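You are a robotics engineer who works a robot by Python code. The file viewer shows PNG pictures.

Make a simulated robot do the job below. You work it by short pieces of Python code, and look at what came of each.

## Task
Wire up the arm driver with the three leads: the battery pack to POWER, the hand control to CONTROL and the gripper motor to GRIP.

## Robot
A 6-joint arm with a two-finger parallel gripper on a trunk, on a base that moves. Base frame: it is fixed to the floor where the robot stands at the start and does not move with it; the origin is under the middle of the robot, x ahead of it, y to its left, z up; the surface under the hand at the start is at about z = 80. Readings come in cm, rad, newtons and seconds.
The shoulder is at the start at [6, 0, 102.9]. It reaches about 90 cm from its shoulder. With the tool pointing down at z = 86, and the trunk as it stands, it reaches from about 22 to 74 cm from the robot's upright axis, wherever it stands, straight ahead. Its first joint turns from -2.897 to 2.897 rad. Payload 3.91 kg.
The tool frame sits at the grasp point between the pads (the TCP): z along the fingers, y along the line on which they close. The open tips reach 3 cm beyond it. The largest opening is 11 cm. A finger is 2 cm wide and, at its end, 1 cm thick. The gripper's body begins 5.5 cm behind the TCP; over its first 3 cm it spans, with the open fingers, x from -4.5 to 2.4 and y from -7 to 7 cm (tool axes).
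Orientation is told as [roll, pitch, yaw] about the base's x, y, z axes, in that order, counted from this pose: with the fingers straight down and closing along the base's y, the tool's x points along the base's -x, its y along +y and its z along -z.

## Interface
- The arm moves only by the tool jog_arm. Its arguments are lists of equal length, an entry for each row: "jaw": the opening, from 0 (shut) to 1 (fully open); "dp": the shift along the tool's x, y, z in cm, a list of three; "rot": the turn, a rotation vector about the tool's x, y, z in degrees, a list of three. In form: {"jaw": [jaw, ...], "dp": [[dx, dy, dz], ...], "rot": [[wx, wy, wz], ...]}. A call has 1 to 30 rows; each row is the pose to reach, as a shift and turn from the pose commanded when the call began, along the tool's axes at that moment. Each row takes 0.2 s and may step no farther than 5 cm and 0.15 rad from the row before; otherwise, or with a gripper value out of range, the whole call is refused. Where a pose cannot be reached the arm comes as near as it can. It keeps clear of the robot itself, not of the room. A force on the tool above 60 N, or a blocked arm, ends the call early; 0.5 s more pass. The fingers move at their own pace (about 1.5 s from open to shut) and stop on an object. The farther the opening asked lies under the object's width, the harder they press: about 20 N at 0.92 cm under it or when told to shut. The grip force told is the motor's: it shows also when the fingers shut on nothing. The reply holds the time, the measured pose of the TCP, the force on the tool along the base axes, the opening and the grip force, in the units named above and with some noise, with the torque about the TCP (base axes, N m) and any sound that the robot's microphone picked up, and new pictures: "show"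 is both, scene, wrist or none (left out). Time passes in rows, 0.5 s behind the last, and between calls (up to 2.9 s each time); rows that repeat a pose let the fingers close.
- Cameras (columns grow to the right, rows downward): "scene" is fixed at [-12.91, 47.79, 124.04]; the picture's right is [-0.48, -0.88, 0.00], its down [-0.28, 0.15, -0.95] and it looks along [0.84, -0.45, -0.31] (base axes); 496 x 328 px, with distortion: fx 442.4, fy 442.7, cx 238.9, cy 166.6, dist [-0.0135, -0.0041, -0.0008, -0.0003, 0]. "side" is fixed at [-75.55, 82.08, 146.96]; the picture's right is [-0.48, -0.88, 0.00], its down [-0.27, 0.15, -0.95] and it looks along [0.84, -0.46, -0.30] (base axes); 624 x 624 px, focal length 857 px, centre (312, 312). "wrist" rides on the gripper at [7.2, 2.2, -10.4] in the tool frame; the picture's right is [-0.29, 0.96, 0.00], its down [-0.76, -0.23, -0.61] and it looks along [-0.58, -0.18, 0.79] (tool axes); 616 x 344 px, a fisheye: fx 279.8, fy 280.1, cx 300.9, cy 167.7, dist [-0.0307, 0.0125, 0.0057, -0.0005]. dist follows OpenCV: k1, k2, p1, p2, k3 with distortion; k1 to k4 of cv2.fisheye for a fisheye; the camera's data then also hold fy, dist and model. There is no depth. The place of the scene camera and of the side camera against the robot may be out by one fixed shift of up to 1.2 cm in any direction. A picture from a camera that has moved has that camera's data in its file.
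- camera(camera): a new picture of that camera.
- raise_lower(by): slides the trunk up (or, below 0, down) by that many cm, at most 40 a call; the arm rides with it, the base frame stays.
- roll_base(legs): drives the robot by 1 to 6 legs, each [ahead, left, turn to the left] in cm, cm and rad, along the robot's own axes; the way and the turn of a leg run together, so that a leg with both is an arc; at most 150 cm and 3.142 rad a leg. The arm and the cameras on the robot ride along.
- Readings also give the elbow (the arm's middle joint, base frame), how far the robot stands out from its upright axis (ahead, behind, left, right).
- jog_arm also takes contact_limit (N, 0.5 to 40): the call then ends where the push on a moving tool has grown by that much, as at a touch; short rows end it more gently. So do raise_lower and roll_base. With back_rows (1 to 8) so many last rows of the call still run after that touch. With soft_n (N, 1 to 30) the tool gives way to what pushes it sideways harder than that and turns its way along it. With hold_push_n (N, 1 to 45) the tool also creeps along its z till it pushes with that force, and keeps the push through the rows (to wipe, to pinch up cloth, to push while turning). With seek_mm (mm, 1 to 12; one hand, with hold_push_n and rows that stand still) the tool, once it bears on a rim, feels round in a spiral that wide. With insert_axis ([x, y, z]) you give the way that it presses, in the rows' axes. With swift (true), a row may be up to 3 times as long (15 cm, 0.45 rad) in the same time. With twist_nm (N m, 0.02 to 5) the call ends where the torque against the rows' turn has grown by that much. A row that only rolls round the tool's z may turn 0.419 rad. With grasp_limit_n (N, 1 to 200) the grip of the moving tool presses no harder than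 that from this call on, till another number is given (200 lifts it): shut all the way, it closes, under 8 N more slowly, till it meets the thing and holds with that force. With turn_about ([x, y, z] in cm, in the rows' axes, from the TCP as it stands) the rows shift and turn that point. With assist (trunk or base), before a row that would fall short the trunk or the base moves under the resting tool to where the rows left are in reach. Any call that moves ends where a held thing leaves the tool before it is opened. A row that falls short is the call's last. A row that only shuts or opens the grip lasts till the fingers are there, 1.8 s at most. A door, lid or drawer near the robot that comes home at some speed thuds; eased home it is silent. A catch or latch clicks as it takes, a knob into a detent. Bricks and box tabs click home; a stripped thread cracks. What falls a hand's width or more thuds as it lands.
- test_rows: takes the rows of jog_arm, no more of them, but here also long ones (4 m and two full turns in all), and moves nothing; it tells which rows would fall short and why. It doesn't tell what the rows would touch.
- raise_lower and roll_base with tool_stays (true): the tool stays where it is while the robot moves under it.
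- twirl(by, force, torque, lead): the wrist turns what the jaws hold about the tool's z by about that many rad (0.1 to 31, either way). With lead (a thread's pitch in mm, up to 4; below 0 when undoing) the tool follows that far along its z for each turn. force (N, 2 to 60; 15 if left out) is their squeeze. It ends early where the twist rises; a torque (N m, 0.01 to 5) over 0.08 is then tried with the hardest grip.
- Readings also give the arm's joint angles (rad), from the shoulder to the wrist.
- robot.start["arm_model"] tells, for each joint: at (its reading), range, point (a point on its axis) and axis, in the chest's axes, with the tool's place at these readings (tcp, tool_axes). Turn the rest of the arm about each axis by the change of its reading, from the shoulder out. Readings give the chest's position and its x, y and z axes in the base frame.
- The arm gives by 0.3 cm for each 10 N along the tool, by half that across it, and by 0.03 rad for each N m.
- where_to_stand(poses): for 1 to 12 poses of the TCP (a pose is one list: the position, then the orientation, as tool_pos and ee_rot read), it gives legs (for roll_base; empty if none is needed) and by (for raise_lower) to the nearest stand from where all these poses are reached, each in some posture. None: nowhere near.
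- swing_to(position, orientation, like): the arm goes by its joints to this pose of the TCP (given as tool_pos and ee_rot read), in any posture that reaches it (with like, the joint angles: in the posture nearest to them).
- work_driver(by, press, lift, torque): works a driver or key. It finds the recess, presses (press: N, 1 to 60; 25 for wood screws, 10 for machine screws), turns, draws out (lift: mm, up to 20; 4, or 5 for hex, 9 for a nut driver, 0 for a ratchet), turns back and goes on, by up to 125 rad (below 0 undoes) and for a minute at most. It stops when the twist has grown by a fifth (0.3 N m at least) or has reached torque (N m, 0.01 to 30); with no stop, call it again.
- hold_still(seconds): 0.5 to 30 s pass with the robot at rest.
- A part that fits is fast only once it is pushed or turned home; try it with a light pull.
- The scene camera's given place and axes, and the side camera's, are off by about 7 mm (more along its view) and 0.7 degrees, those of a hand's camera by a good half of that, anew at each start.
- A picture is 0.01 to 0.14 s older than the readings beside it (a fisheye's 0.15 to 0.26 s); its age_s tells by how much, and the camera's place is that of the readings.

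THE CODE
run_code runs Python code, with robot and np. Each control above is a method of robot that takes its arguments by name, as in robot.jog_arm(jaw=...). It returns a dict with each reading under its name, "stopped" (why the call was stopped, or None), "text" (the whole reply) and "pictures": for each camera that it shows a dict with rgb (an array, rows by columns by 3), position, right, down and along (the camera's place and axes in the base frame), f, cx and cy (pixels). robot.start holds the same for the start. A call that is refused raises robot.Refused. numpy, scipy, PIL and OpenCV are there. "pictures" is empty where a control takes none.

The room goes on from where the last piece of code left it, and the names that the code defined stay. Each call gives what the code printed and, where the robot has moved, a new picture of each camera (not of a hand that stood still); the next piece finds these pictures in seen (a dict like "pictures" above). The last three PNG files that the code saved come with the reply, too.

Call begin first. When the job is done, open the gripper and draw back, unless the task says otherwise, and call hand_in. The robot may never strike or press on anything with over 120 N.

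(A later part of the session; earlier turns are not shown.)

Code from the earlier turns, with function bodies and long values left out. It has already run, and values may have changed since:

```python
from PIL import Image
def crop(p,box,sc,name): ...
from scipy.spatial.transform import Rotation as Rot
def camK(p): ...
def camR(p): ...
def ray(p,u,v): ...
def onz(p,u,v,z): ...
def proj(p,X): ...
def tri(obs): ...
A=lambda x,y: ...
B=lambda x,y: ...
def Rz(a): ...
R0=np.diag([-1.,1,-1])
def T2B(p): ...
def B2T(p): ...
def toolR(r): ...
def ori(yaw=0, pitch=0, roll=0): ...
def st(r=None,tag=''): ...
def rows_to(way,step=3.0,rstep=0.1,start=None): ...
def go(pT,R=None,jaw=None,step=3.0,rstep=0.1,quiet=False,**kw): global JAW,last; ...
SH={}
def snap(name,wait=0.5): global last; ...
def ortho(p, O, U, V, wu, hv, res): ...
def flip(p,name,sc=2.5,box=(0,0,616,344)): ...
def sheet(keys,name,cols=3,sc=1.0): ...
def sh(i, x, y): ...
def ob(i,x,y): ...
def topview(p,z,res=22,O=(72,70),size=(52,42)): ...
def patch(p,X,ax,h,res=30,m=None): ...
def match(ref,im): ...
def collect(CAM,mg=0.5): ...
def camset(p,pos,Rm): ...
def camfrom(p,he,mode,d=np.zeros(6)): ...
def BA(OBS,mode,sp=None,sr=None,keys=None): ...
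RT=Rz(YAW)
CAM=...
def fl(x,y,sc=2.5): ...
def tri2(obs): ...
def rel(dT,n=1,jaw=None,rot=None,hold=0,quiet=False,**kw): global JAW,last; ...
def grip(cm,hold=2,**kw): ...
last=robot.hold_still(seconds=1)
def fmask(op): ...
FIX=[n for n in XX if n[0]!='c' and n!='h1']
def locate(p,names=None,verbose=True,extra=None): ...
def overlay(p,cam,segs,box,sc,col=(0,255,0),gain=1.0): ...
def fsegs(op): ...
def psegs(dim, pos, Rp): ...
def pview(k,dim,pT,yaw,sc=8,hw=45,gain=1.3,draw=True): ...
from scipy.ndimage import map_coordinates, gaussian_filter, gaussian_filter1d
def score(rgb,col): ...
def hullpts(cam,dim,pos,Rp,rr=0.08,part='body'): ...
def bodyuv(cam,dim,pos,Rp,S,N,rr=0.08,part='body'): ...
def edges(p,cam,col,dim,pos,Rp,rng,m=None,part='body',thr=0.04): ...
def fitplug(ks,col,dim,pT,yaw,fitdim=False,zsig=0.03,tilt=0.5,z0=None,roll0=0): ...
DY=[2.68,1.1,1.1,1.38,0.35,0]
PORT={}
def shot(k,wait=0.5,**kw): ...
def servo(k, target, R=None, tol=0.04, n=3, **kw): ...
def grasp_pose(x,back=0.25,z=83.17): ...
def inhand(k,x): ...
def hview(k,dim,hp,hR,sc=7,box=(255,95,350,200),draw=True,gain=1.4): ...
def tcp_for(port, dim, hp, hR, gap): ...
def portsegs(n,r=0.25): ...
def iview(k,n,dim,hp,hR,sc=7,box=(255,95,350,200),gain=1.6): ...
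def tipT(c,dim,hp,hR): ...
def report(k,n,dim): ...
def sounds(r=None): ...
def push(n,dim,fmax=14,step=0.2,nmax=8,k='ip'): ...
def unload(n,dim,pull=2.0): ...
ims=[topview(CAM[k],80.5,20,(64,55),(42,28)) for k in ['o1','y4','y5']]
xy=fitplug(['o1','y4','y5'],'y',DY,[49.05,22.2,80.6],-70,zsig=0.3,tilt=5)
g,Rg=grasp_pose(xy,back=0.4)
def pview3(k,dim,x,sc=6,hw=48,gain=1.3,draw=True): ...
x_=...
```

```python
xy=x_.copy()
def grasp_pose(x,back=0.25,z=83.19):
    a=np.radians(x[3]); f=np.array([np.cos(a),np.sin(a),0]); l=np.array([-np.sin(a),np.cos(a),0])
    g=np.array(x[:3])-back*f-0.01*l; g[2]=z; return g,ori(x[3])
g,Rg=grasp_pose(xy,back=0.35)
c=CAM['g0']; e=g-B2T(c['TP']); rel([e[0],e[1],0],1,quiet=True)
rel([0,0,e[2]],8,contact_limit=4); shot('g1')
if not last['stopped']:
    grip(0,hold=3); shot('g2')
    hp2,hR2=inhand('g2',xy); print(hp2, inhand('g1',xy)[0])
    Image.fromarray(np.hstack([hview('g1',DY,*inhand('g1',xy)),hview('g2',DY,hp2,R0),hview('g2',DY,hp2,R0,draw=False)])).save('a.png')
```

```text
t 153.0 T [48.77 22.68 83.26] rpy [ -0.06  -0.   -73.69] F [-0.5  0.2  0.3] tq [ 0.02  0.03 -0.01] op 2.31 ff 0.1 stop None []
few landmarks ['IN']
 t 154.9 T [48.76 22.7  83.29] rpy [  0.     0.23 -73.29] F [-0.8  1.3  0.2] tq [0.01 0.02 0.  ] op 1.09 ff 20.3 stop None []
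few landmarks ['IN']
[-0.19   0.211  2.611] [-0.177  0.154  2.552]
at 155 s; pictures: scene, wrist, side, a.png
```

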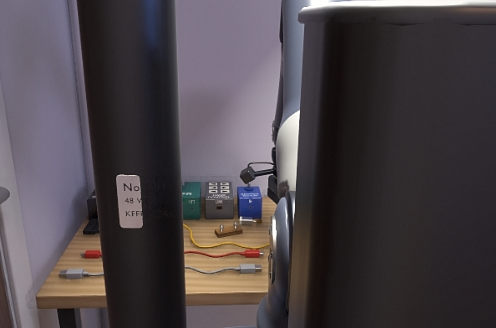

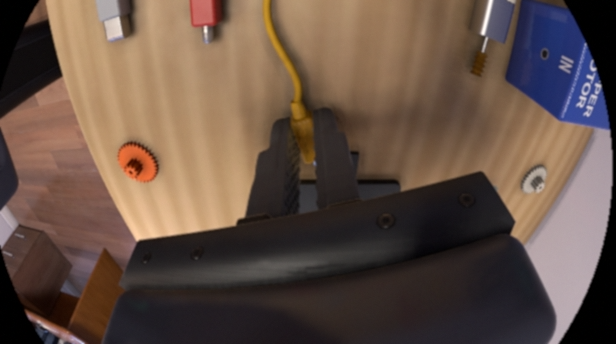

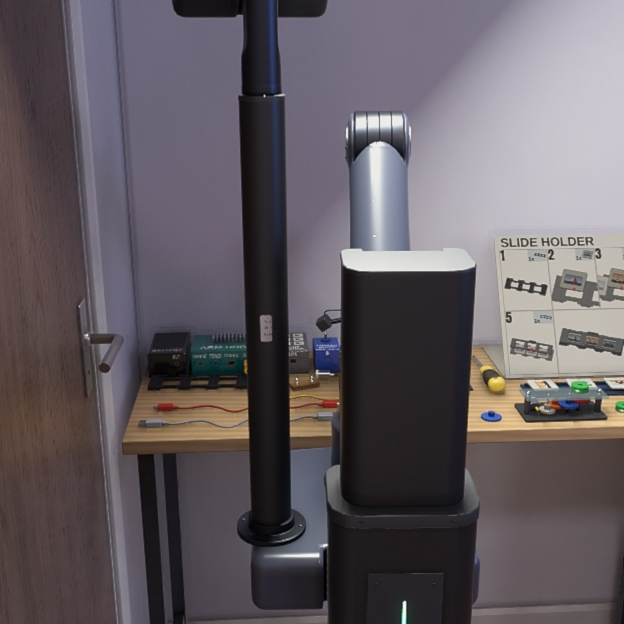

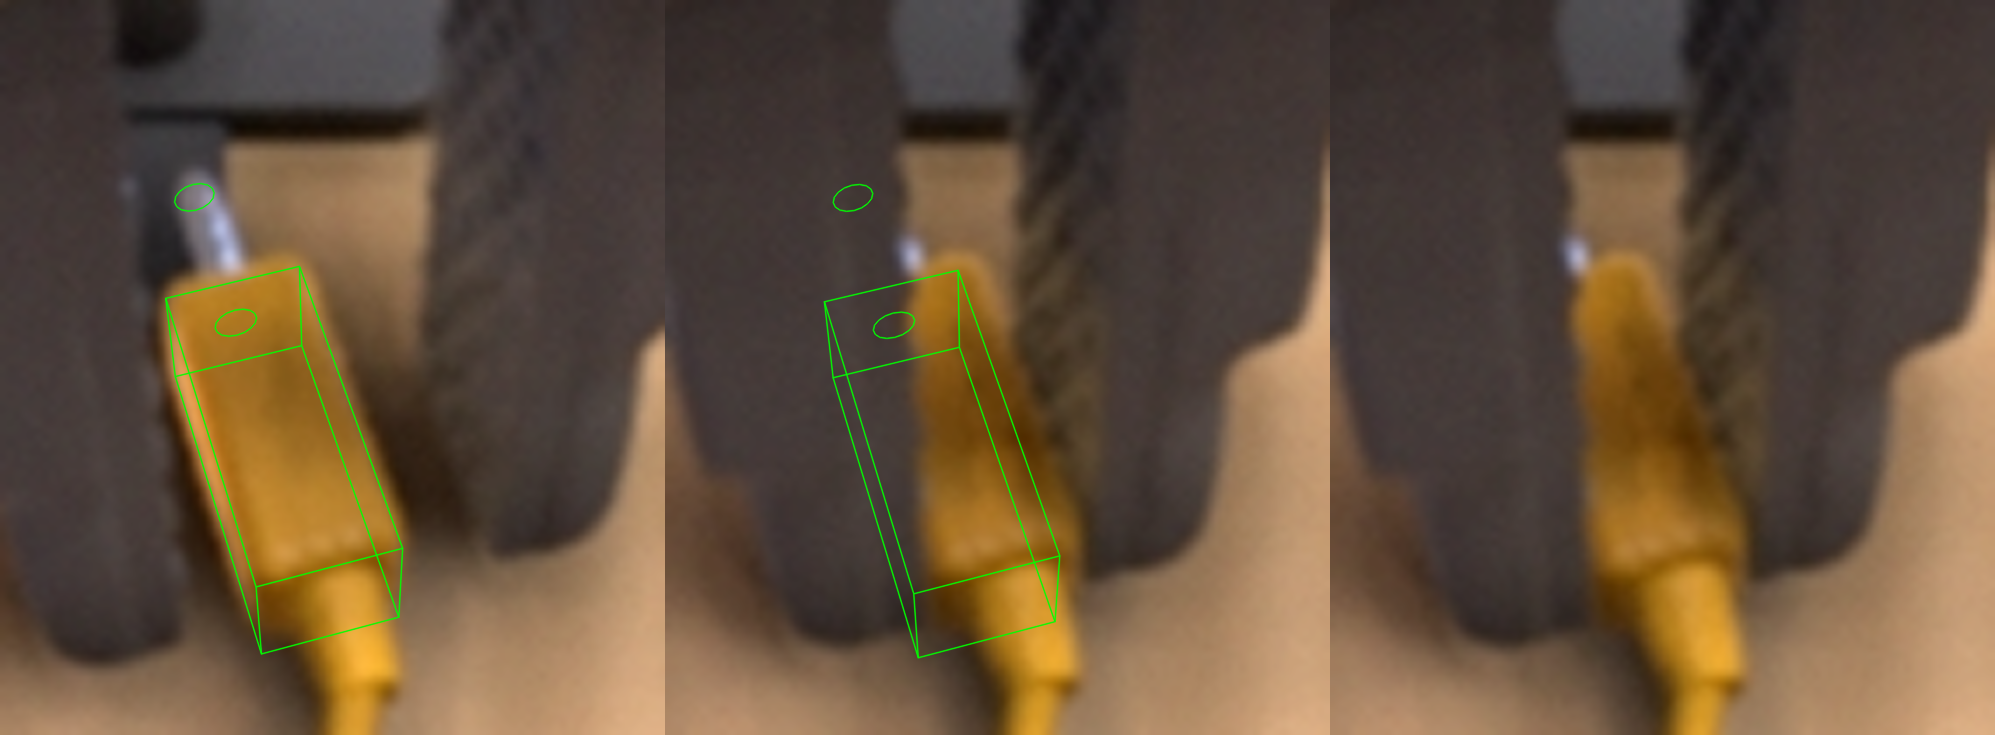

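```python
for n in PORT: PORT[n]=PORT[n]+[0,0.005,0.055]
PORT['IN'][2]=83.01; PORT['LINK'][2]=83.01
hp=np.array([-0.33,0.01,2.56]); hR=R0.copy()
rel([0,0.3,3.5],6,contact_limit=5)
t,Rt=tcp_for('IN',DY,hp,hR,1.2); print(t)
go([52.5,26,87.8],ori(-35),step=1.0,rstep=0.07)
go(t+[0,0,2],Rt,step=1.0,rstep=0.07)
go(t,Rt,step=0.5,contact_limit=4)
t,Rt=tcp_for('IN',DY,hp,hR,0.45)
servo('i0',t,Rt,0.04,4,contact_limit=4)
Image.fromarray(iview('i0','IN',DY,hp,hR)).save('a.png'); flip(SH['i0'],'b.png',2)
```

```text
t 157.2 T [48.72 23.1  86.84] rpy [  0.     0.23 -73.29] F [ 1.2  0.3 -0.2] tq [ 0.    0.01 -0.02] op 1.08 ff 19.9 stop None []
[56.445 29.4   85.57 ]
 t 159.5 T [52.56 26.26 87.75] rpy [ -0.11  -0.06 -35.07] F [ 0.6 -1.  -0.2] tq [-0.02 -0.02  0.01] op 1.08 ff 20.6 stop None []
 t 161.7 T [56.45 29.21 87.5 ] rpy [-0.11  0.11 -0.23] F [-0.2 -0.2 -0.5] tq [ 0.   -0.01  0.05] op 1.09 ff 19.9 stop None []
 t 162.8 T [56.61 29.39 85.67] rpy [ 0.17 -0.23  0.23] F [ 0.4 -0.2 -0.4] tq [-0.01 -0.   -0.03] op 1.09 ff 19.5 stop None []
loc n 7 rms 0.18 TCP [56.503 29.37  85.562] corr [-0.082 -0.033 -0.128] [ 0.02  0.01 -0.04]
loc n 7 rms 0.13 TCP [57.132 29.41  85.605] corr [-0.056 -0.117 -0.025] [ 0.02  0.   -0.05]
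loc n 7 rms 0.17 TCP [57.176 29.391 85.557] corr [ 0.075 -0.04  -0.003] [-0.01 -0.   -0.02]
servo err [0.019 0.009 0.013] [ 0.12 -0.23 -0.09]
at 166 s; pictures: scene, wrist, side, a.png, b.png
```

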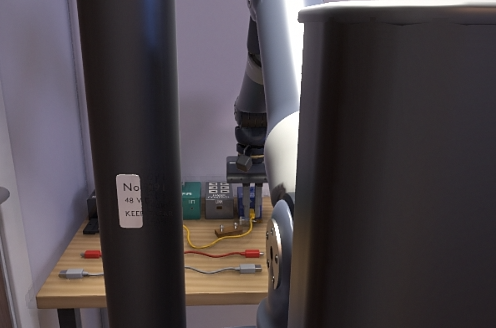

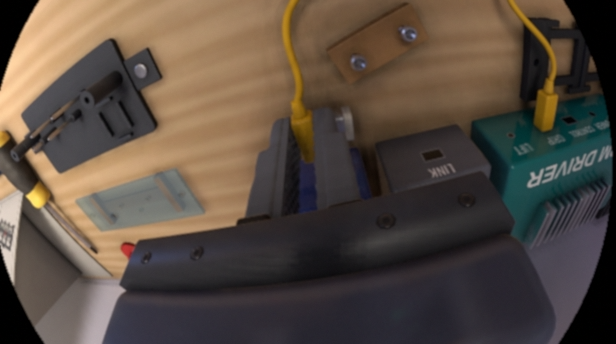

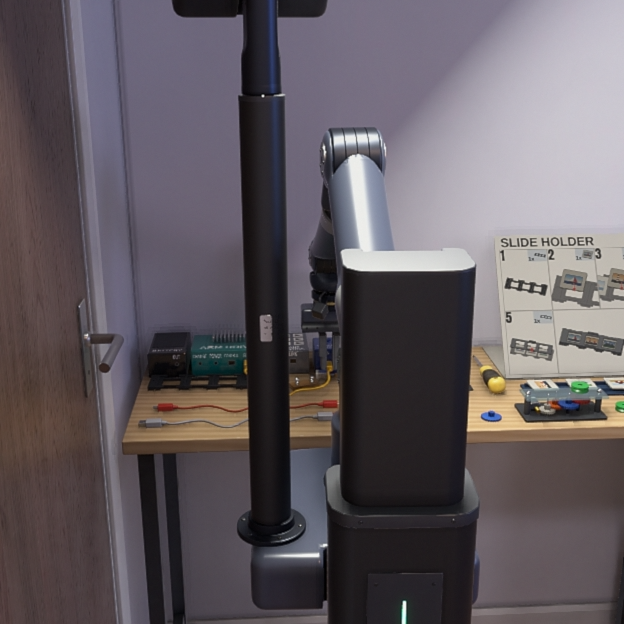

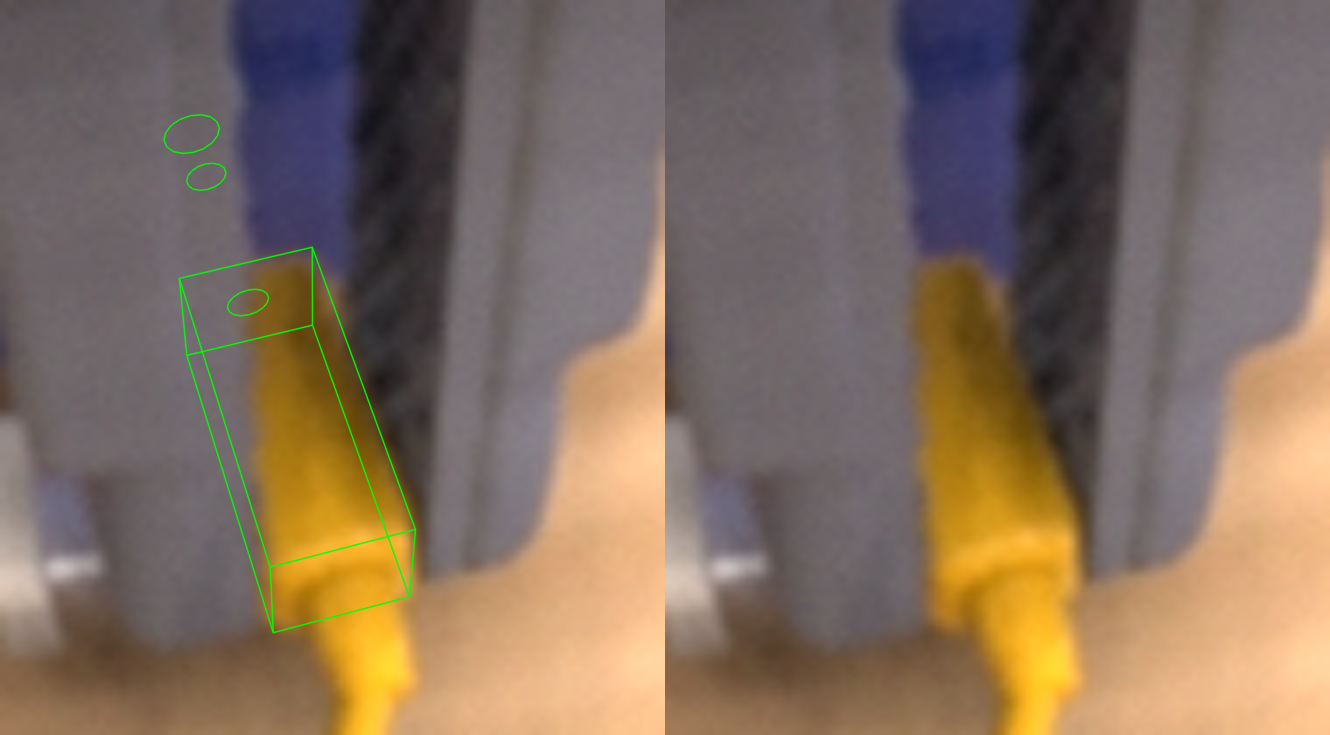

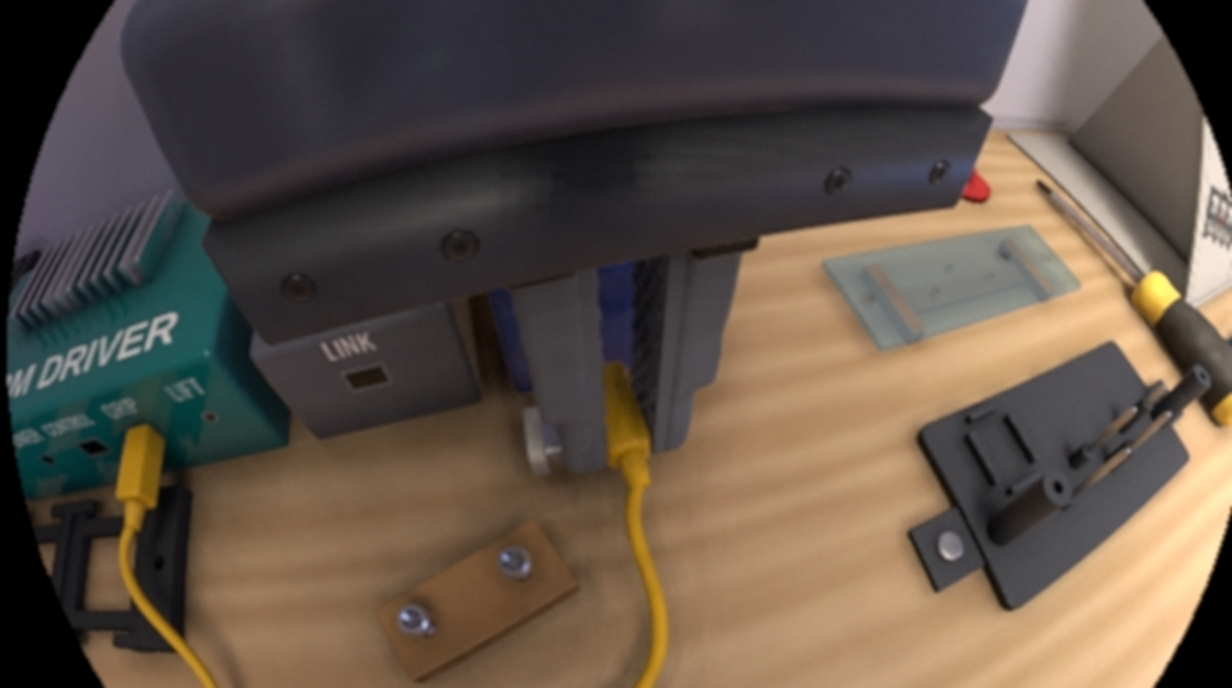

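```python
FIX=[n for n in FIX if n!='GRIP']
rel([1.0,0,0],10,contact_limit=5); sounds()
report('i1','IN',DY)
```

```text
t 168.1 T [57.98 29.35 85.79] rpy [0.   0.29 0.11] F [-2.9  1.8  1.7] tq [0.01 0.04 0.05] op 1.08 ff 19.8 stop None []
loc n 6 rms 0.17 TCP [58.034 29.411 85.593] corr [ 0.059  0.061 -0.197] [-0.07 -0.    0.02]
tip-port [0.376 0.015 0.008] meanF [-3.2  1.   2.6] tq [ 0.06 -0.01 -0.03]
at 169 s; pictures: scene, wrist, side
```

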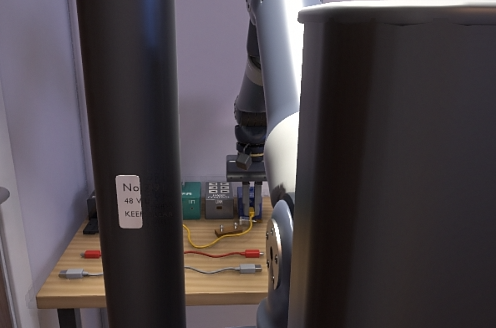

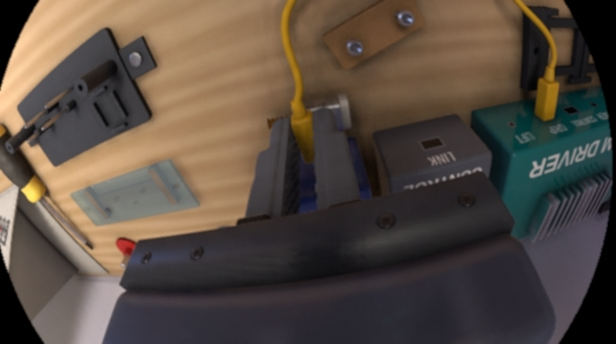

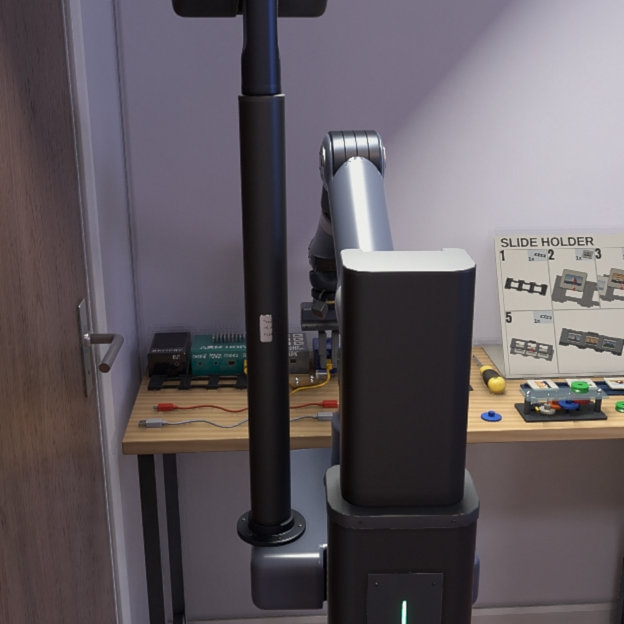

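```python
rel([0.4,0.02,0.05],4,hold=2); sounds(); report('i1','IN',DY)
push('IN',DY,fmax=13)
Image.fromarray(iview('ip','IN',DY,hp,hR)).save('a.png')
```

```text
t 169.9 T [58.29 29.36 85.64] rpy [-0.11  0.52  0.05] F [-4.9  0.2  1.3] tq [0.07 0.1  0.02] op 1.08 ff 20.0 stop None []
loc n 6 rms 0.13 TCP [58.404 29.413 85.636] corr [ 0.111  0.059 -0.004] [-0.05 -0.    0.02]
tip-port [0.736 0.01  0.038] meanF [-5.2  1.1  2.2] tq [0.01 0.09 0.06]
loc n 6 rms 0.19 TCP [58.538 29.427 85.607] corr [ 0.079  0.074 -0.013] [-0.08 -0.01  0.05]
tip-port [0.862 0.023 0.001] meanF [-7.9 -0.4  2.3] tq [-0.04  0.14 -0.04]
loc n 6 rms 0.16 TCP [58.627 29.414 85.64 ] corr [-0.037  0.053 -0.04 ] [-0.01  0.   -0.01]
tip-port [0.941 0.019 0.022] meanF [-10.6   2.    1.4] tq [0.06 0.21 0.01]
>> heard: snap
loc n 6 rms 0.16 TCP [58.994 29.406 85.629] corr [ 0.01   0.14  -0.031] [ 0.01  0.   -0.06]
tip-port [1.32  0.013 0.025] meanF [-8.2  2.   2.6] tq [0.09 0.15 0.  ]
loc n 6 rms 0.15 TCP [59.032 29.411 85.63 ] corr [ 0.017  0.142 -0.03 ] [-0.01  0.   -0.03]
tip-port [1.354 0.016 0.021] meanF [-8.8  1.9  1.1] tq [0.06 0.14 0.02]
loc n 6 rms 0.17 TCP [59.049 29.417 85.631] corr [ 0.024  0.144 -0.039] [-0.01 -0.   -0.04]
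tip-port [1.357 0.016 0.007] meanF [-14.   -0.1   3.8] tq [-0.02  0.22 -0.01]
at 178 s; pictures: scene, wrist, side, a.png
```

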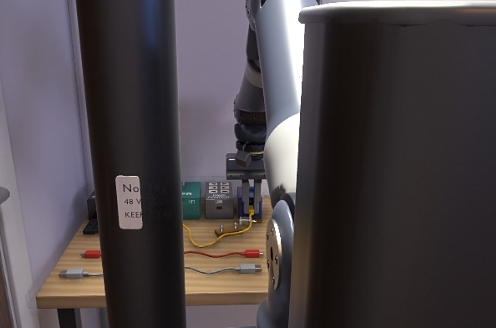

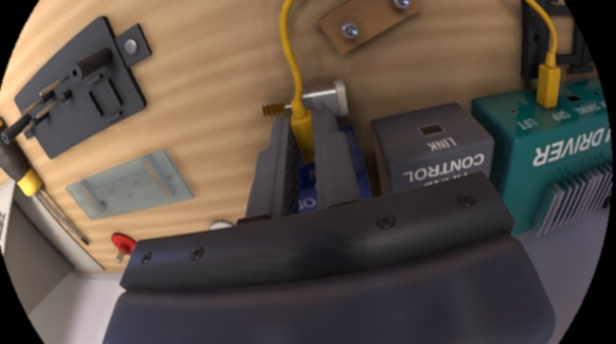

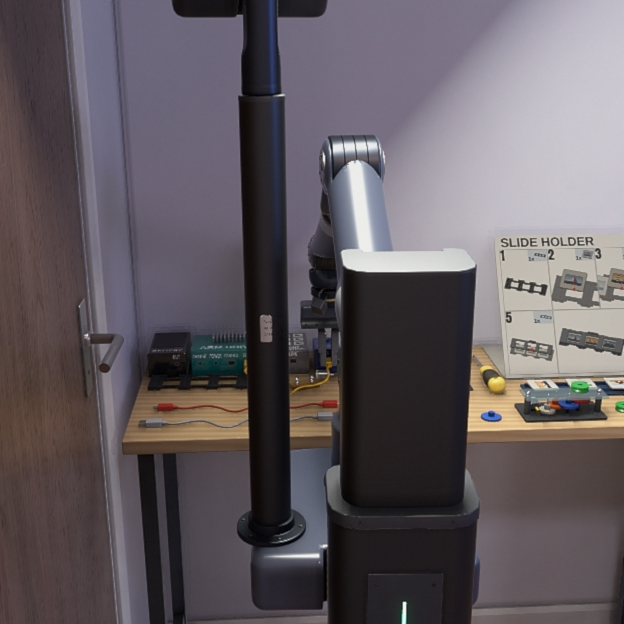

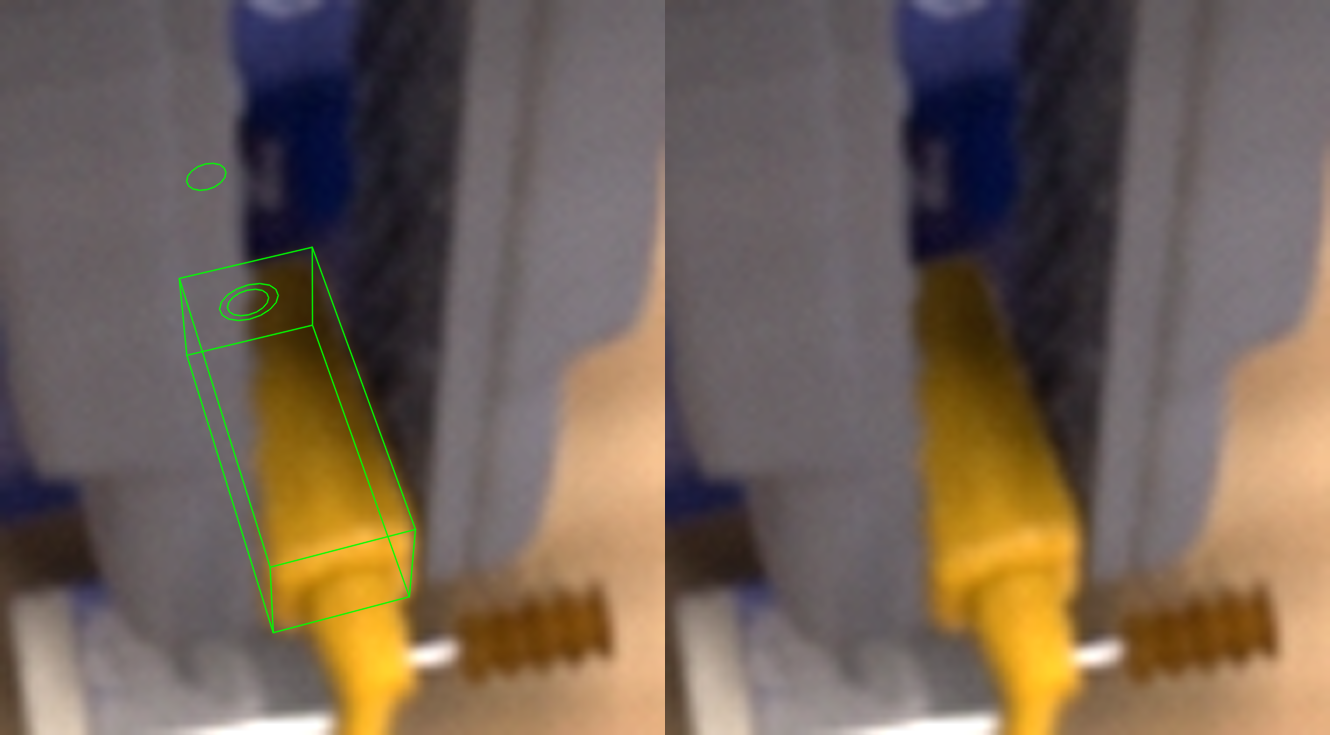

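```python
unload('IN',DY)
rel([0.05,0,0],1,hold=1,quiet=True)
grip(2.0,hold=3); sounds(); shot('r0')
rel([0,0,4],6,contact_limit=5); shot('r1')
go([48,42,99],ori(0,-5),jaw=1); grip(11); shot('o2')
FIX=[n for n in FIX if n!='IN']
flip(SH['o2'],'a.png',2.5)
```

```text
loc n 6 rms 0.19 TCP [59.012 29.407 85.621] corr [-0.003  0.138 -0.029] [-0.05 -0.    0.02]
tip-port [1.341 0.009 0.02 ] meanF [-7.2  1.7  2.3] tq [0.08 0.15 0.03]
loc n 6 rms 0.17 TCP [58.996 29.416 85.611] corr [-0.002  0.133 -0.029] [-0.05 -0.    0.02]
tip-port [1.338 0.007 0.026] meanF [-2.1 -0.7  2.3] tq [0.01 0.13 0.01]
loc n 6 rms 0.19 TCP [58.993 29.413 85.59 ] corr [ 0.013  0.138 -0.04 ] [-0.04 -0.    0.01]
tip-port [1.343 0.015 0.014] meanF [ 3.1  0.4 -2. ] tq [-0.   -0.01 -0.01]
 t 184.2 T [59.12 29.58 85.71] rpy [-0.29  0.11  0.05] F [ 0.4  0.1 -0.6] tq [ 0.04 -0.01  0.02] op 1.98 ff 0.1 stop None []
loc n 6 rms 0.15 TCP [58.981 29.467 85.641] corr [-0.142 -0.117 -0.069] [-0.01  0.   -0.02]
 t 187.0 T [59.06 29.42 89.59] rpy [-0.29  0.11  0.05] F [ 0.3 -0.5  0.5] tq [ 0.01  0.04 -0.01] op 1.98 ff 0.0 stop None []
loc n 9 rms 0.14 TCP [58.973 29.383 89.624] corr [-0.073 -0.033  0.044] [ 0.02  0.01 -0.01]
 t 189.4 T [48.   42.19 98.97] rpy [ 0.34  4.81 -0.  ] F [-0.7 -0.6  0. ] tq [ 0.03 -0.03  0.01] op 10.98 ff 0.0 stop None []
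 t 190.1 T [48.06 42.17 99.01] rpy [ 0.34  4.93 -0.  ] F [0.6 0.2 0.2] tq [ 0.   -0.01  0.02] op 10.98 ff 0.0 stop None []
loc n 7 rms 0.12 TCP [48.091 42.258 98.976] corr [ 0.031  0.084 -0.034] [ 0.02 -0.   -0.  ]
at 191 s; pictures: scene, wrist, side, a.png
```

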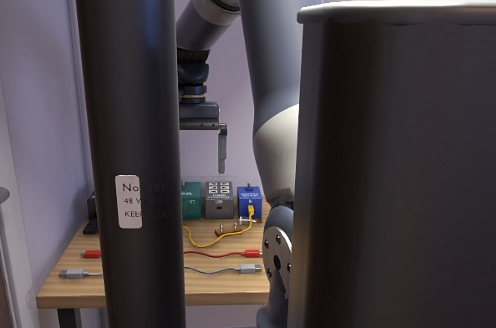

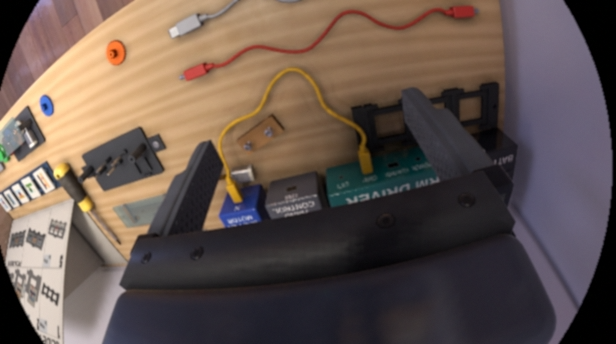

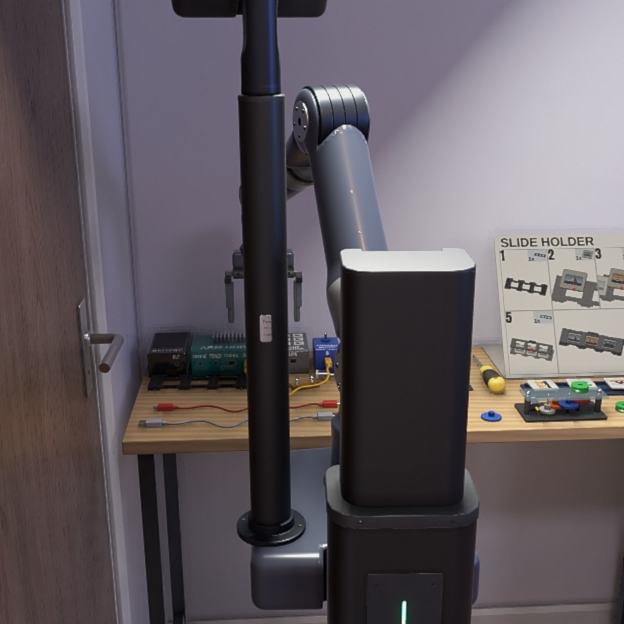

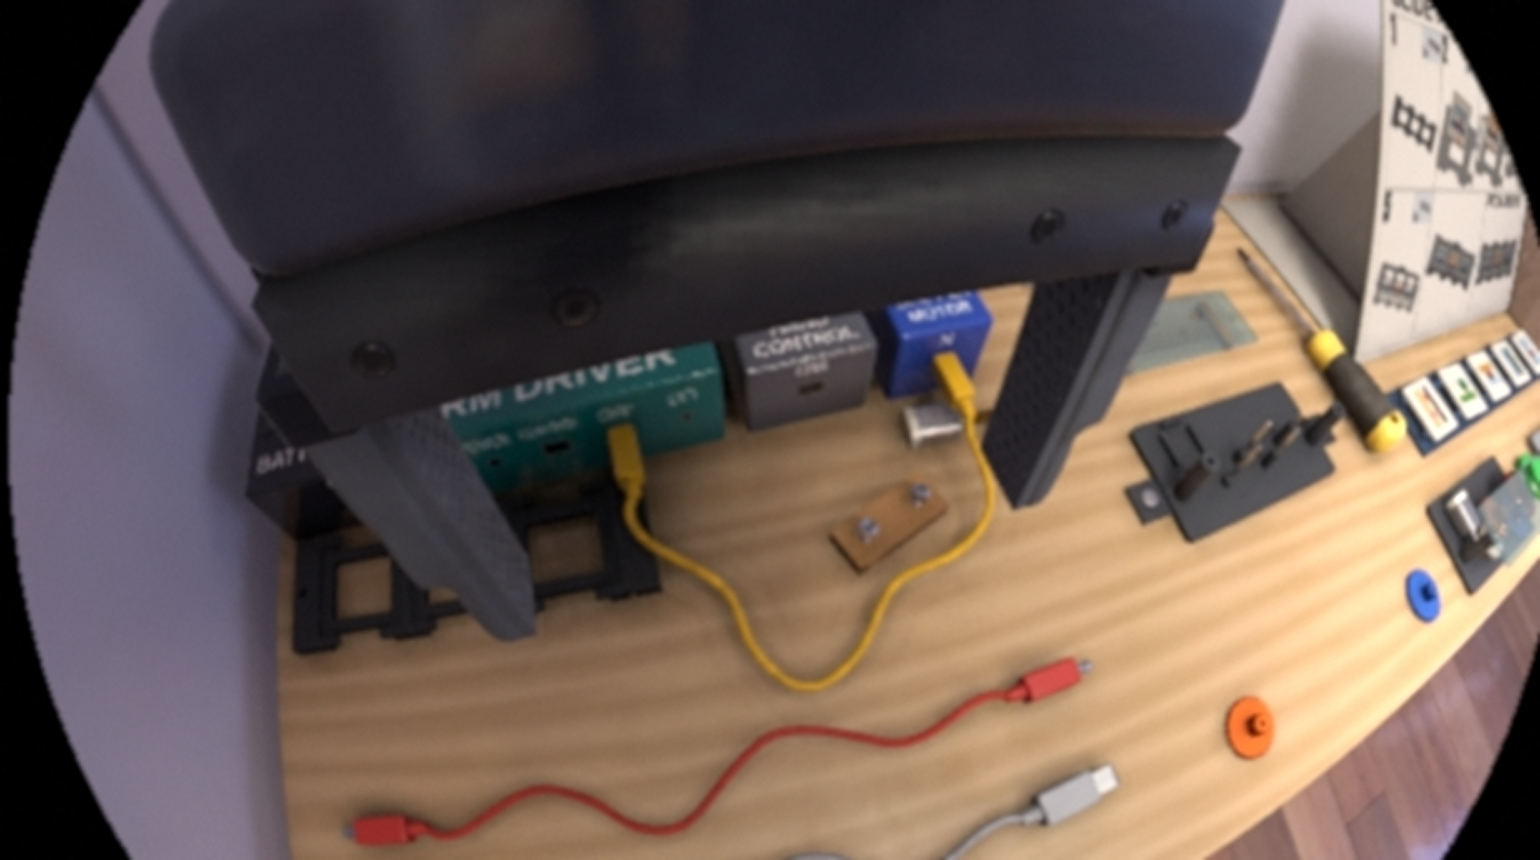

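```python
_score0=score
def score(rgb,col):
    if col=='y': return _score0(rgb,col)
    f=gaussian_filter(rgb.astype(float),(0.5,0.5,0)); R_,G_,B_=f[...,0],f[...,1],f[...,2]
    if col=='r': return (R_-1.35*G_)/(f.sum(2)+30)*3
    return (B_-0.6*R_)/(f.sum(2)+30)*6
go([46,58,88],ori(5,15),jaw=8/11); shot('r2')
go([45,59.5,87.5],ori(50)); shot('r3')
go([44.8,60.5,86.5],ori(89),jaw=3.2/11); grip(3.2); shot('r4')
kr=['r2','r3','r4','touch']
xr=fitplug(kr,'r',[2.7,1.25,1.25,0.95,0.55,0],[44.75,61.1,80.68],89,True,zsig=0.05,tilt=1)
DR=list(xr[6:9])+[0.95,0.55,0]
Image.fromarray(np.vstack([np.hstack([pview3(k,DR,xr,6,40,draw=d,gain=1.5) for k in kr]) for d in(0,1)])).save('a.png')
```

```text
t 193.0 T [45.93 57.68 87.93] rpy [ -0.23 -14.78   5.21] F [-0.8  0.3  0. ] tq [ 0.   -0.03  0.02] op 8.0 ff 0.1 stop None []
few landmarks ['lIN']
 t 195.7 T [45.01 59.5  87.79] rpy [-0.11  0.17 49.73] F [-0.2  0.1 -0.5] tq [ 0.02 -0.02  0.  ] op 8.0 ff 0.2 stop None []
loc n 9 rms 0.08 TCP [45.021 59.599 87.662] corr [-0.001  0.101 -0.098] [ 0.07  0.01 -0.01]
 t 198.0 T [44.81 60.65 86.39] rpy [ 0.    0.   89.03] F [-0.1  0.3 -0.1] tq [-0.02  0.   -0.01] op 3.24 ff 0.0 stop None []
 t 198.6 T [44.82 60.64 86.39] rpy [ 0.    0.   88.92] F [ 0.9 -0.5 -0.1] tq [-0.03 -0.   -0.01] op 3.24 ff 0.1 stop None []
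loc n 8 rms 0.10 TCP [44.73  60.618 86.421] corr [-0.086 -0.018  0.031] [-0.06 -0.01  0.03]
plug [44.703 60.983 80.682] ypr [89.   1.3 -0.6] dim [2.702 1.221 0.984] n [59, 53, 54, 67] med px 0.38
at 199 s; pictures: scene, wrist, side, a.png
```

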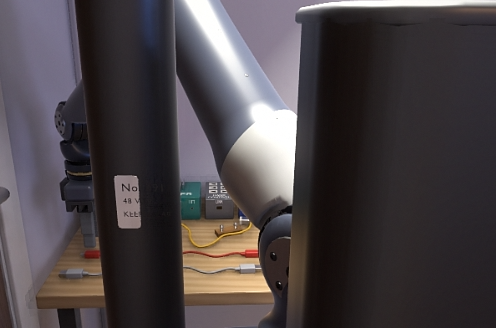

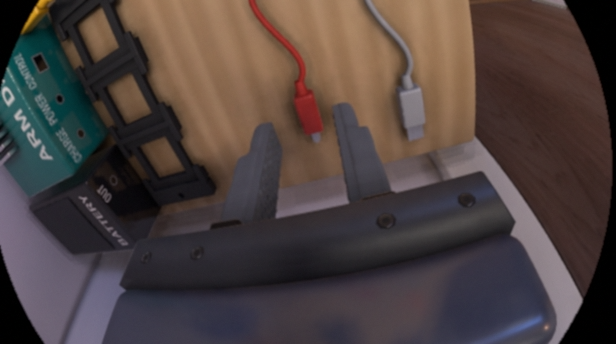

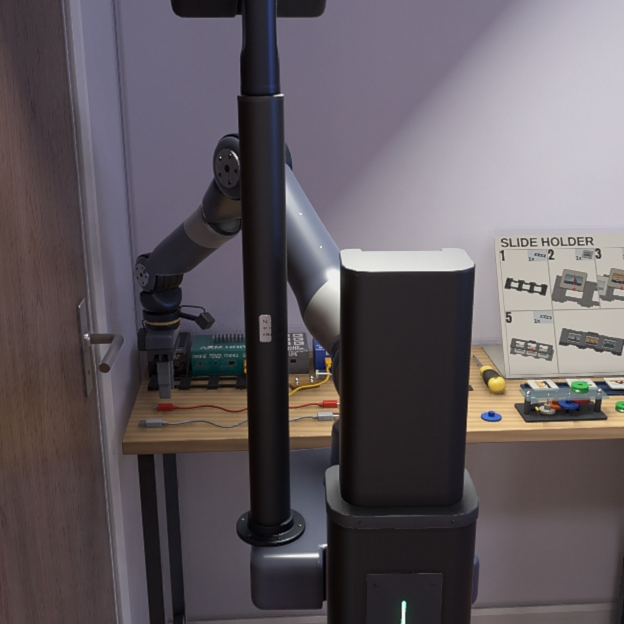

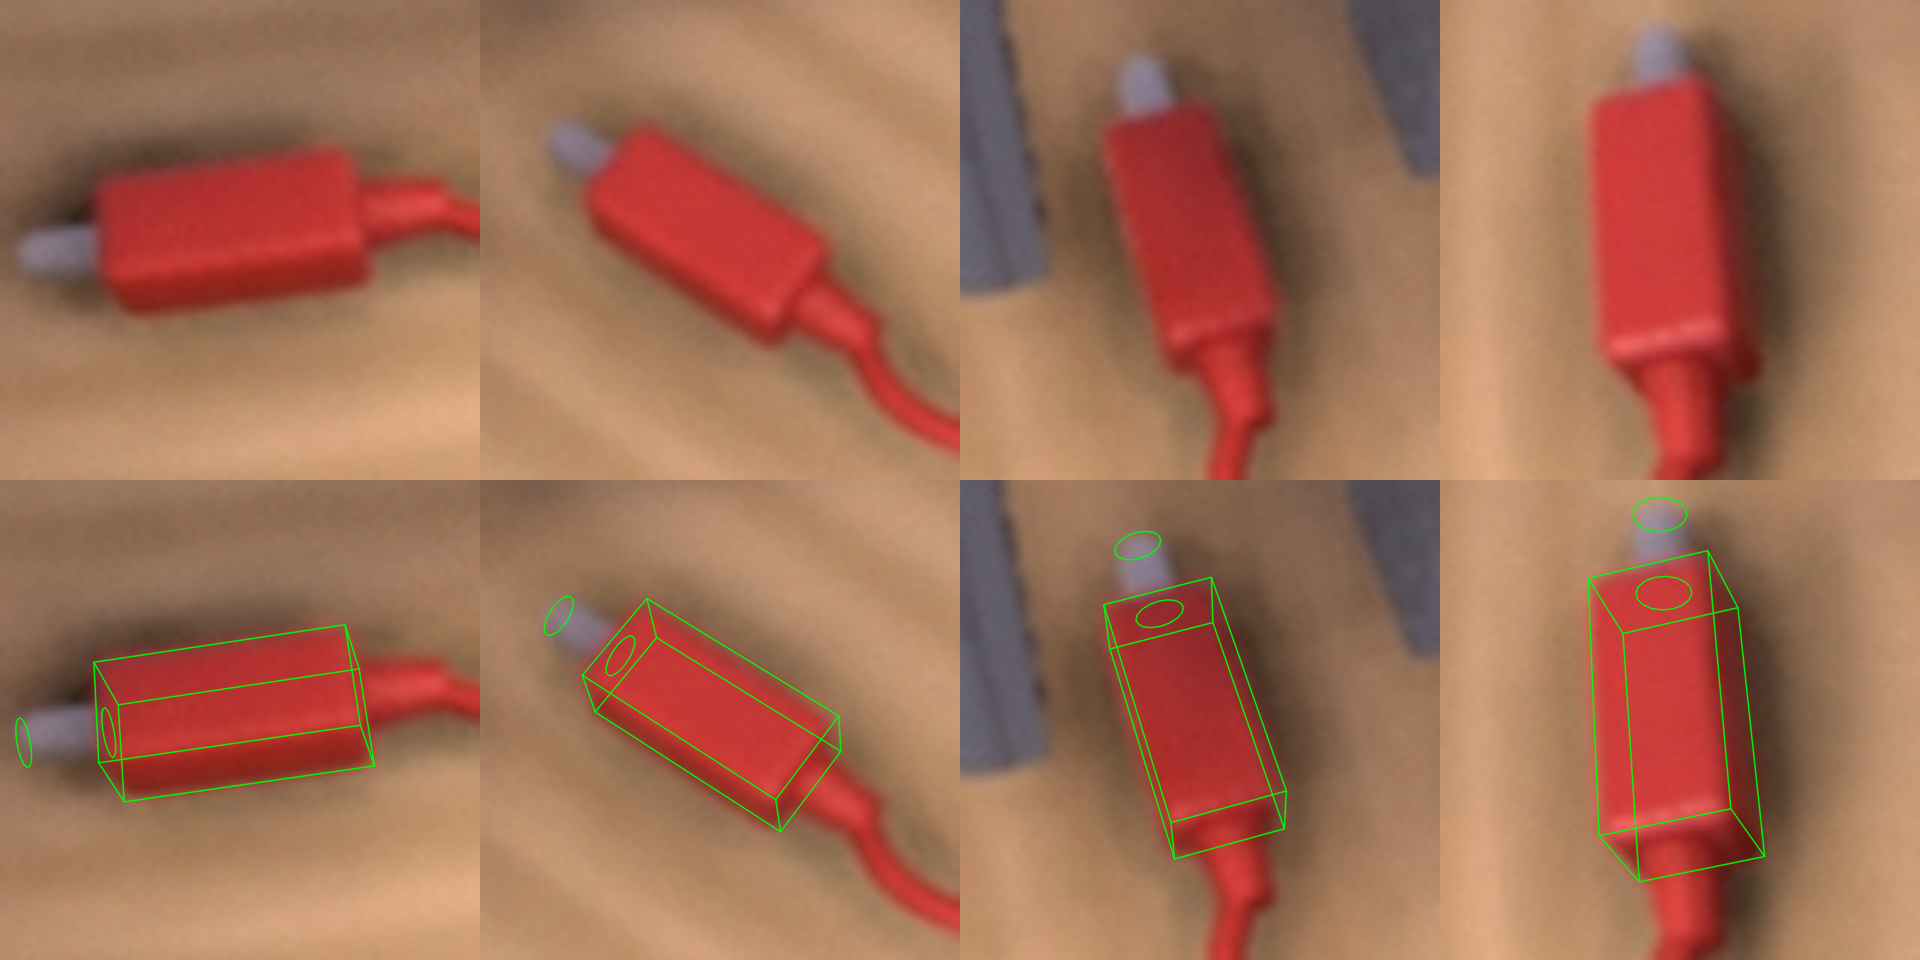

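```python
DR=[2.7,1.2,1.2,0.95,0.55,0]
xr=fitplug(['r3','r4','touch'],'r',DR,[44.72,61.0,80.65],89,False,zsig=0.01,tilt=0.2)
g,Rg=grasp_pose(xr,back=0.28)
go(g+[0,0,1.6],Rg,jaw=2.8/11); servo('g0',g+[0,0,1.6],Rg,0.08,2)
rel([0,0,-1.6],6,contact_limit=4); shot('g1')
if not last['stopped']:
    grip(0,hold=3); shot('g2')
    hp2,hR2=inhand('g2',xr); print(hp2, inhand('g1',xr)[0])
    hp=np.array([hp2[0],0.01,hp2[2]])
    rel([0,-0.3,3],5); shot('g3')
    Image.fromarray(np.hstack([hview('g1',DR,*inhand('g1',xr)),hview('g2',DR,hp,R0),hview('g3',DR,hp,R0)])).save('a.png')
```

```text
plug [44.694 60.993 80.573] ypr [88.9  0.8 -0.2] dim [2.699 1.192 1.199] n [53, 56, 68] med px 0.25
 t 199.9 T [44.55 60.61 84.8 ] rpy [ 0.06 -0.52 89.03] F [-0.2  1.   0.6] tq [ 0.03 -0.02  0.02] op 2.86 ff 0.1 stop None []
loc n 8 rms 0.14 TCP [44.564 60.591 84.884] corr [ 0.021 -0.018  0.064] [ 0.03 -0.01 -0.02]
loc n 8 rms 0.15 TCP [44.735 60.793 84.822] corr [ 0.002 -0.047  0.002] [ 0.01 -0.01 -0.01]
loc n 8 rms 0.16 TCP [44.716 60.672 84.723] corr [-0.06  -0.122  0.013] [-0.01 -0.01 -0.  ]
servo err [-0.017  0.041  0.067] [-0.04  0.13  0.03]
 t 204.4 T [44.73 60.66 83.06] rpy [-0.11 -0.06 88.92] F [-0.1 -0.4  0. ] tq [-0.01  0.   -0.01] op 2.86 ff 0.1 stop None []
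loc n 6 rms 0.14 TCP [44.669 60.705 83.074] corr [-0.026  0.048  0.004] [-0.02 -0.    0.02]
 t 206.2 T [44.67 60.82 83.08] rpy [-0.11 -0.06 88.92] F [ 0.4 -0.1  1. ] tq [0.01 0.02 0.04] op 1.22 ff 20.4 stop None []
loc n 6 rms 0.14 TCP [44.642 60.703 83.073] corr [-0.032 -0.121 -0.007] [-0.03 -0.    0.01]
[-0.29  -0.042  2.5  ] [-0.287 -0.015  2.5  ]
 t 208.1 T [44.7  60.42 86.06] rpy [-0.11 -0.06 88.92] F [0.4 0.4 0.4] tq [-0.03 -0.03  0.01] op 1.22 ff 20.5 stop None []
loc n 8 rms 0.10 TCP [44.697 60.379 86.085] corr [-0.01  -0.042  0.035] [-0.04 -0.01  0.02]
at 209 s; pictures: scene, wrist, side, a.png
```

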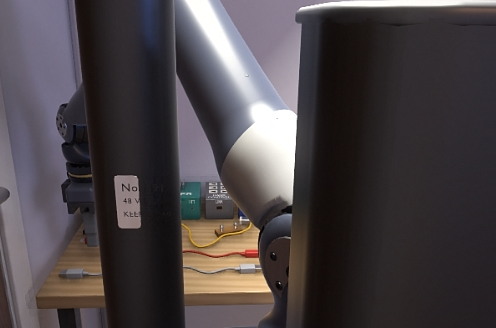

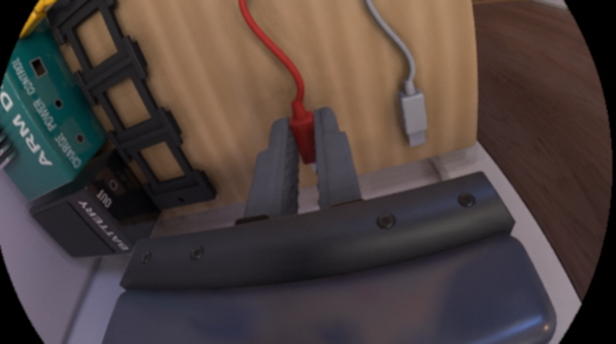

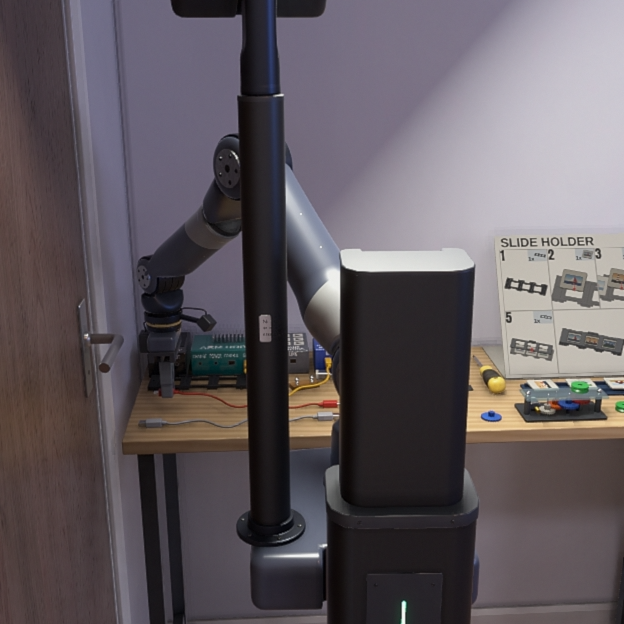

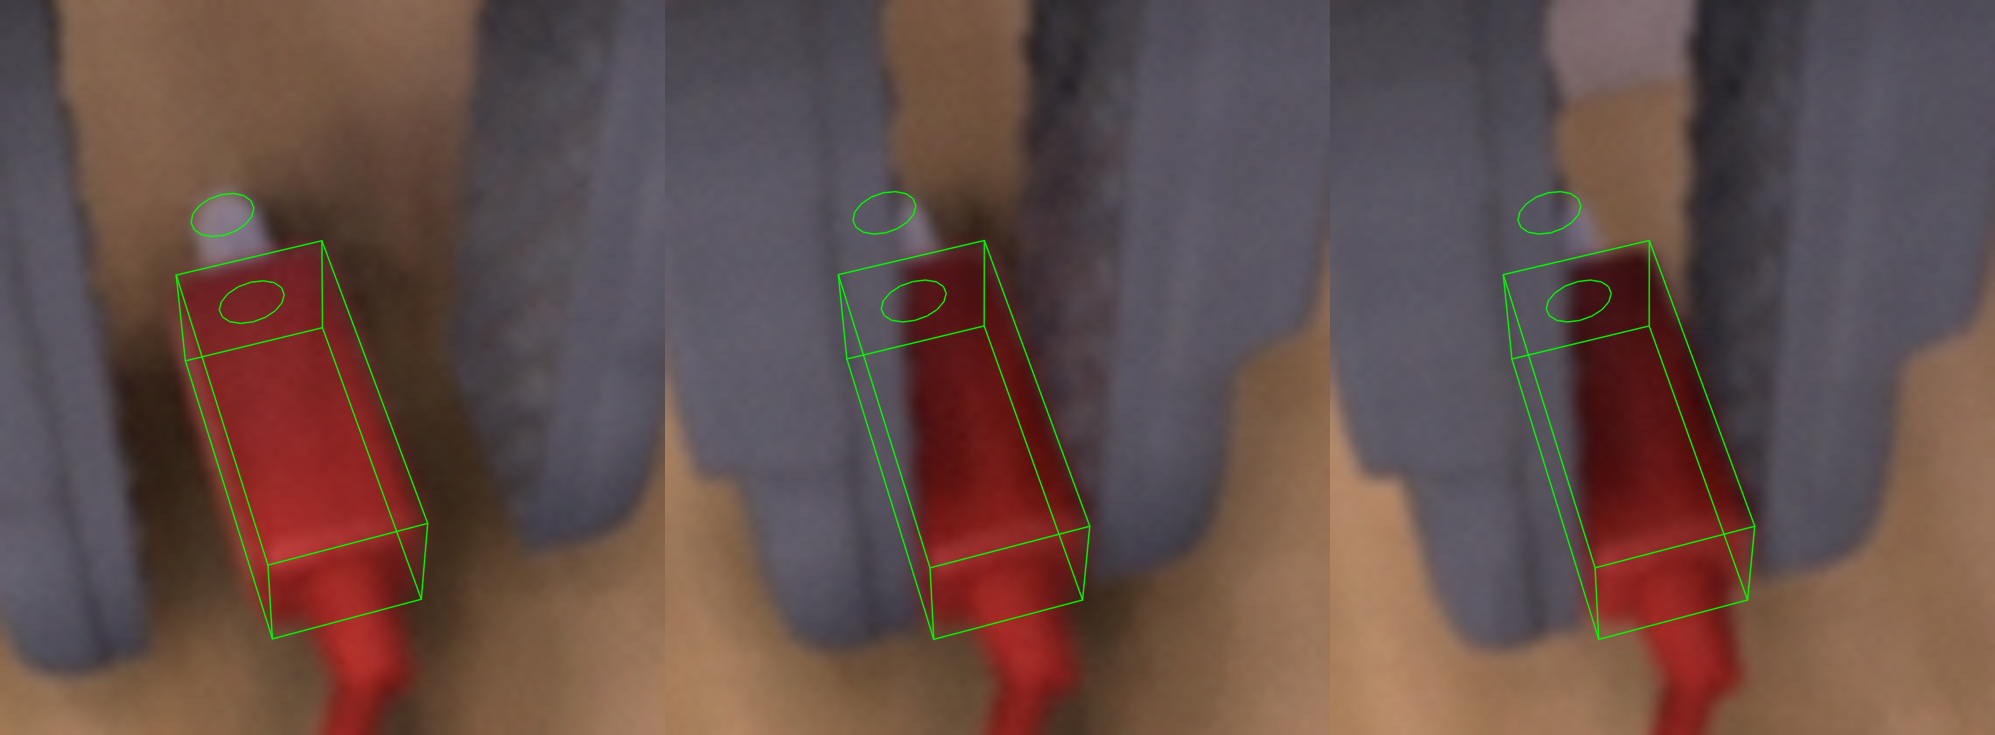

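```python
hp=np.array([-0.26,0.01,2.44]); hR=R0.copy()
t,Rt=tcp_for('OUT',DR,hp,hR,1.2); print(t)
dp,rot=rows_to([(t+[2.3,0,0],Rt)],5,0.14); print(robot.test_rows(jaw=[0]*len(dp),dp=dp,rot=rot)['text'])
go([49,58,87],ori(60),step=1.0,rstep=0.07)
go([54,58,87],ori(10),step=1.0,rstep=0.07)
go(t+[0,0,1.0],Rt,step=0.6,rstep=0.05,contact_limit=5)
go(t,Rt,step=0.5,contact_limit=4)
t,Rt=tcp_for('OUT',DR,hp,hR,0.45)
servo('i0',t,Rt,0.04,4,contact_limit=4)
Image.fromarray(iview('i0','OUT',DR,hp,hR,gain=2.2)).save('a.png'); flip(SH['i0'],'b.png',2)
```

```text
[56.935 60.2   85.43 ]
every row is in reach
 t 210.7 T [49.05 57.94 87.07] rpy [-0.29 -0.06 60.21] F [ 0.7 -0.4 -0.5] tq [-0.02  0.04  0.01] op 1.21 ff 19.4 stop None []
 t 213.7 T [53.98 57.99 86.95] rpy [ 0.11  0.11 10.14] F [ 0.3 -0.4  0.1] tq [-0.04  0.01 -0.01] op 1.21 ff 19.9 stop None []
 t 215.6 T [56.96 60.21 86.26] rpy [-0.11 -0.17 -0.06] F [ 0.2  0.8 -0.1] tq [ 0.02 -0.    0.01] op 1.21 ff 19.2 stop None []
 t 216.6 T [56.94 60.3  85.47] rpy [-0.11 -0.17 -0.06] F [-0.6  1.   0.3] tq [-0.   -0.01 -0.01] op 1.21 ff 20.5 stop None []
loc n 3 rms 0.10 TCP [57.042 60.183 85.471] corr [ 0.123 -0.152  0.001] [ 0.02 -0.   -0.01]
loc n 3 rms 0.08 TCP [57.629 60.203 85.542] corr [-0.    -0.098 -0.018] [ 0.02 -0.   -0.02]
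loc n 3 rms 0.06 TCP [57.582 60.298 85.421] corr [ 0.034 -0.009 -0.089] [ 0.02 -0.   -0.  ]
loc n 3 rms 0.01 TCP [57.661 60.181 85.443] corr [-0.116 -0.111  0.063] [-0.01 -0.   -0.01]
servo err [ 0.024  0.019 -0.013] [-0.05  0.17 -0.1 ]
at 221 s; pictures: scene, wrist, side, a.png, b.png
```

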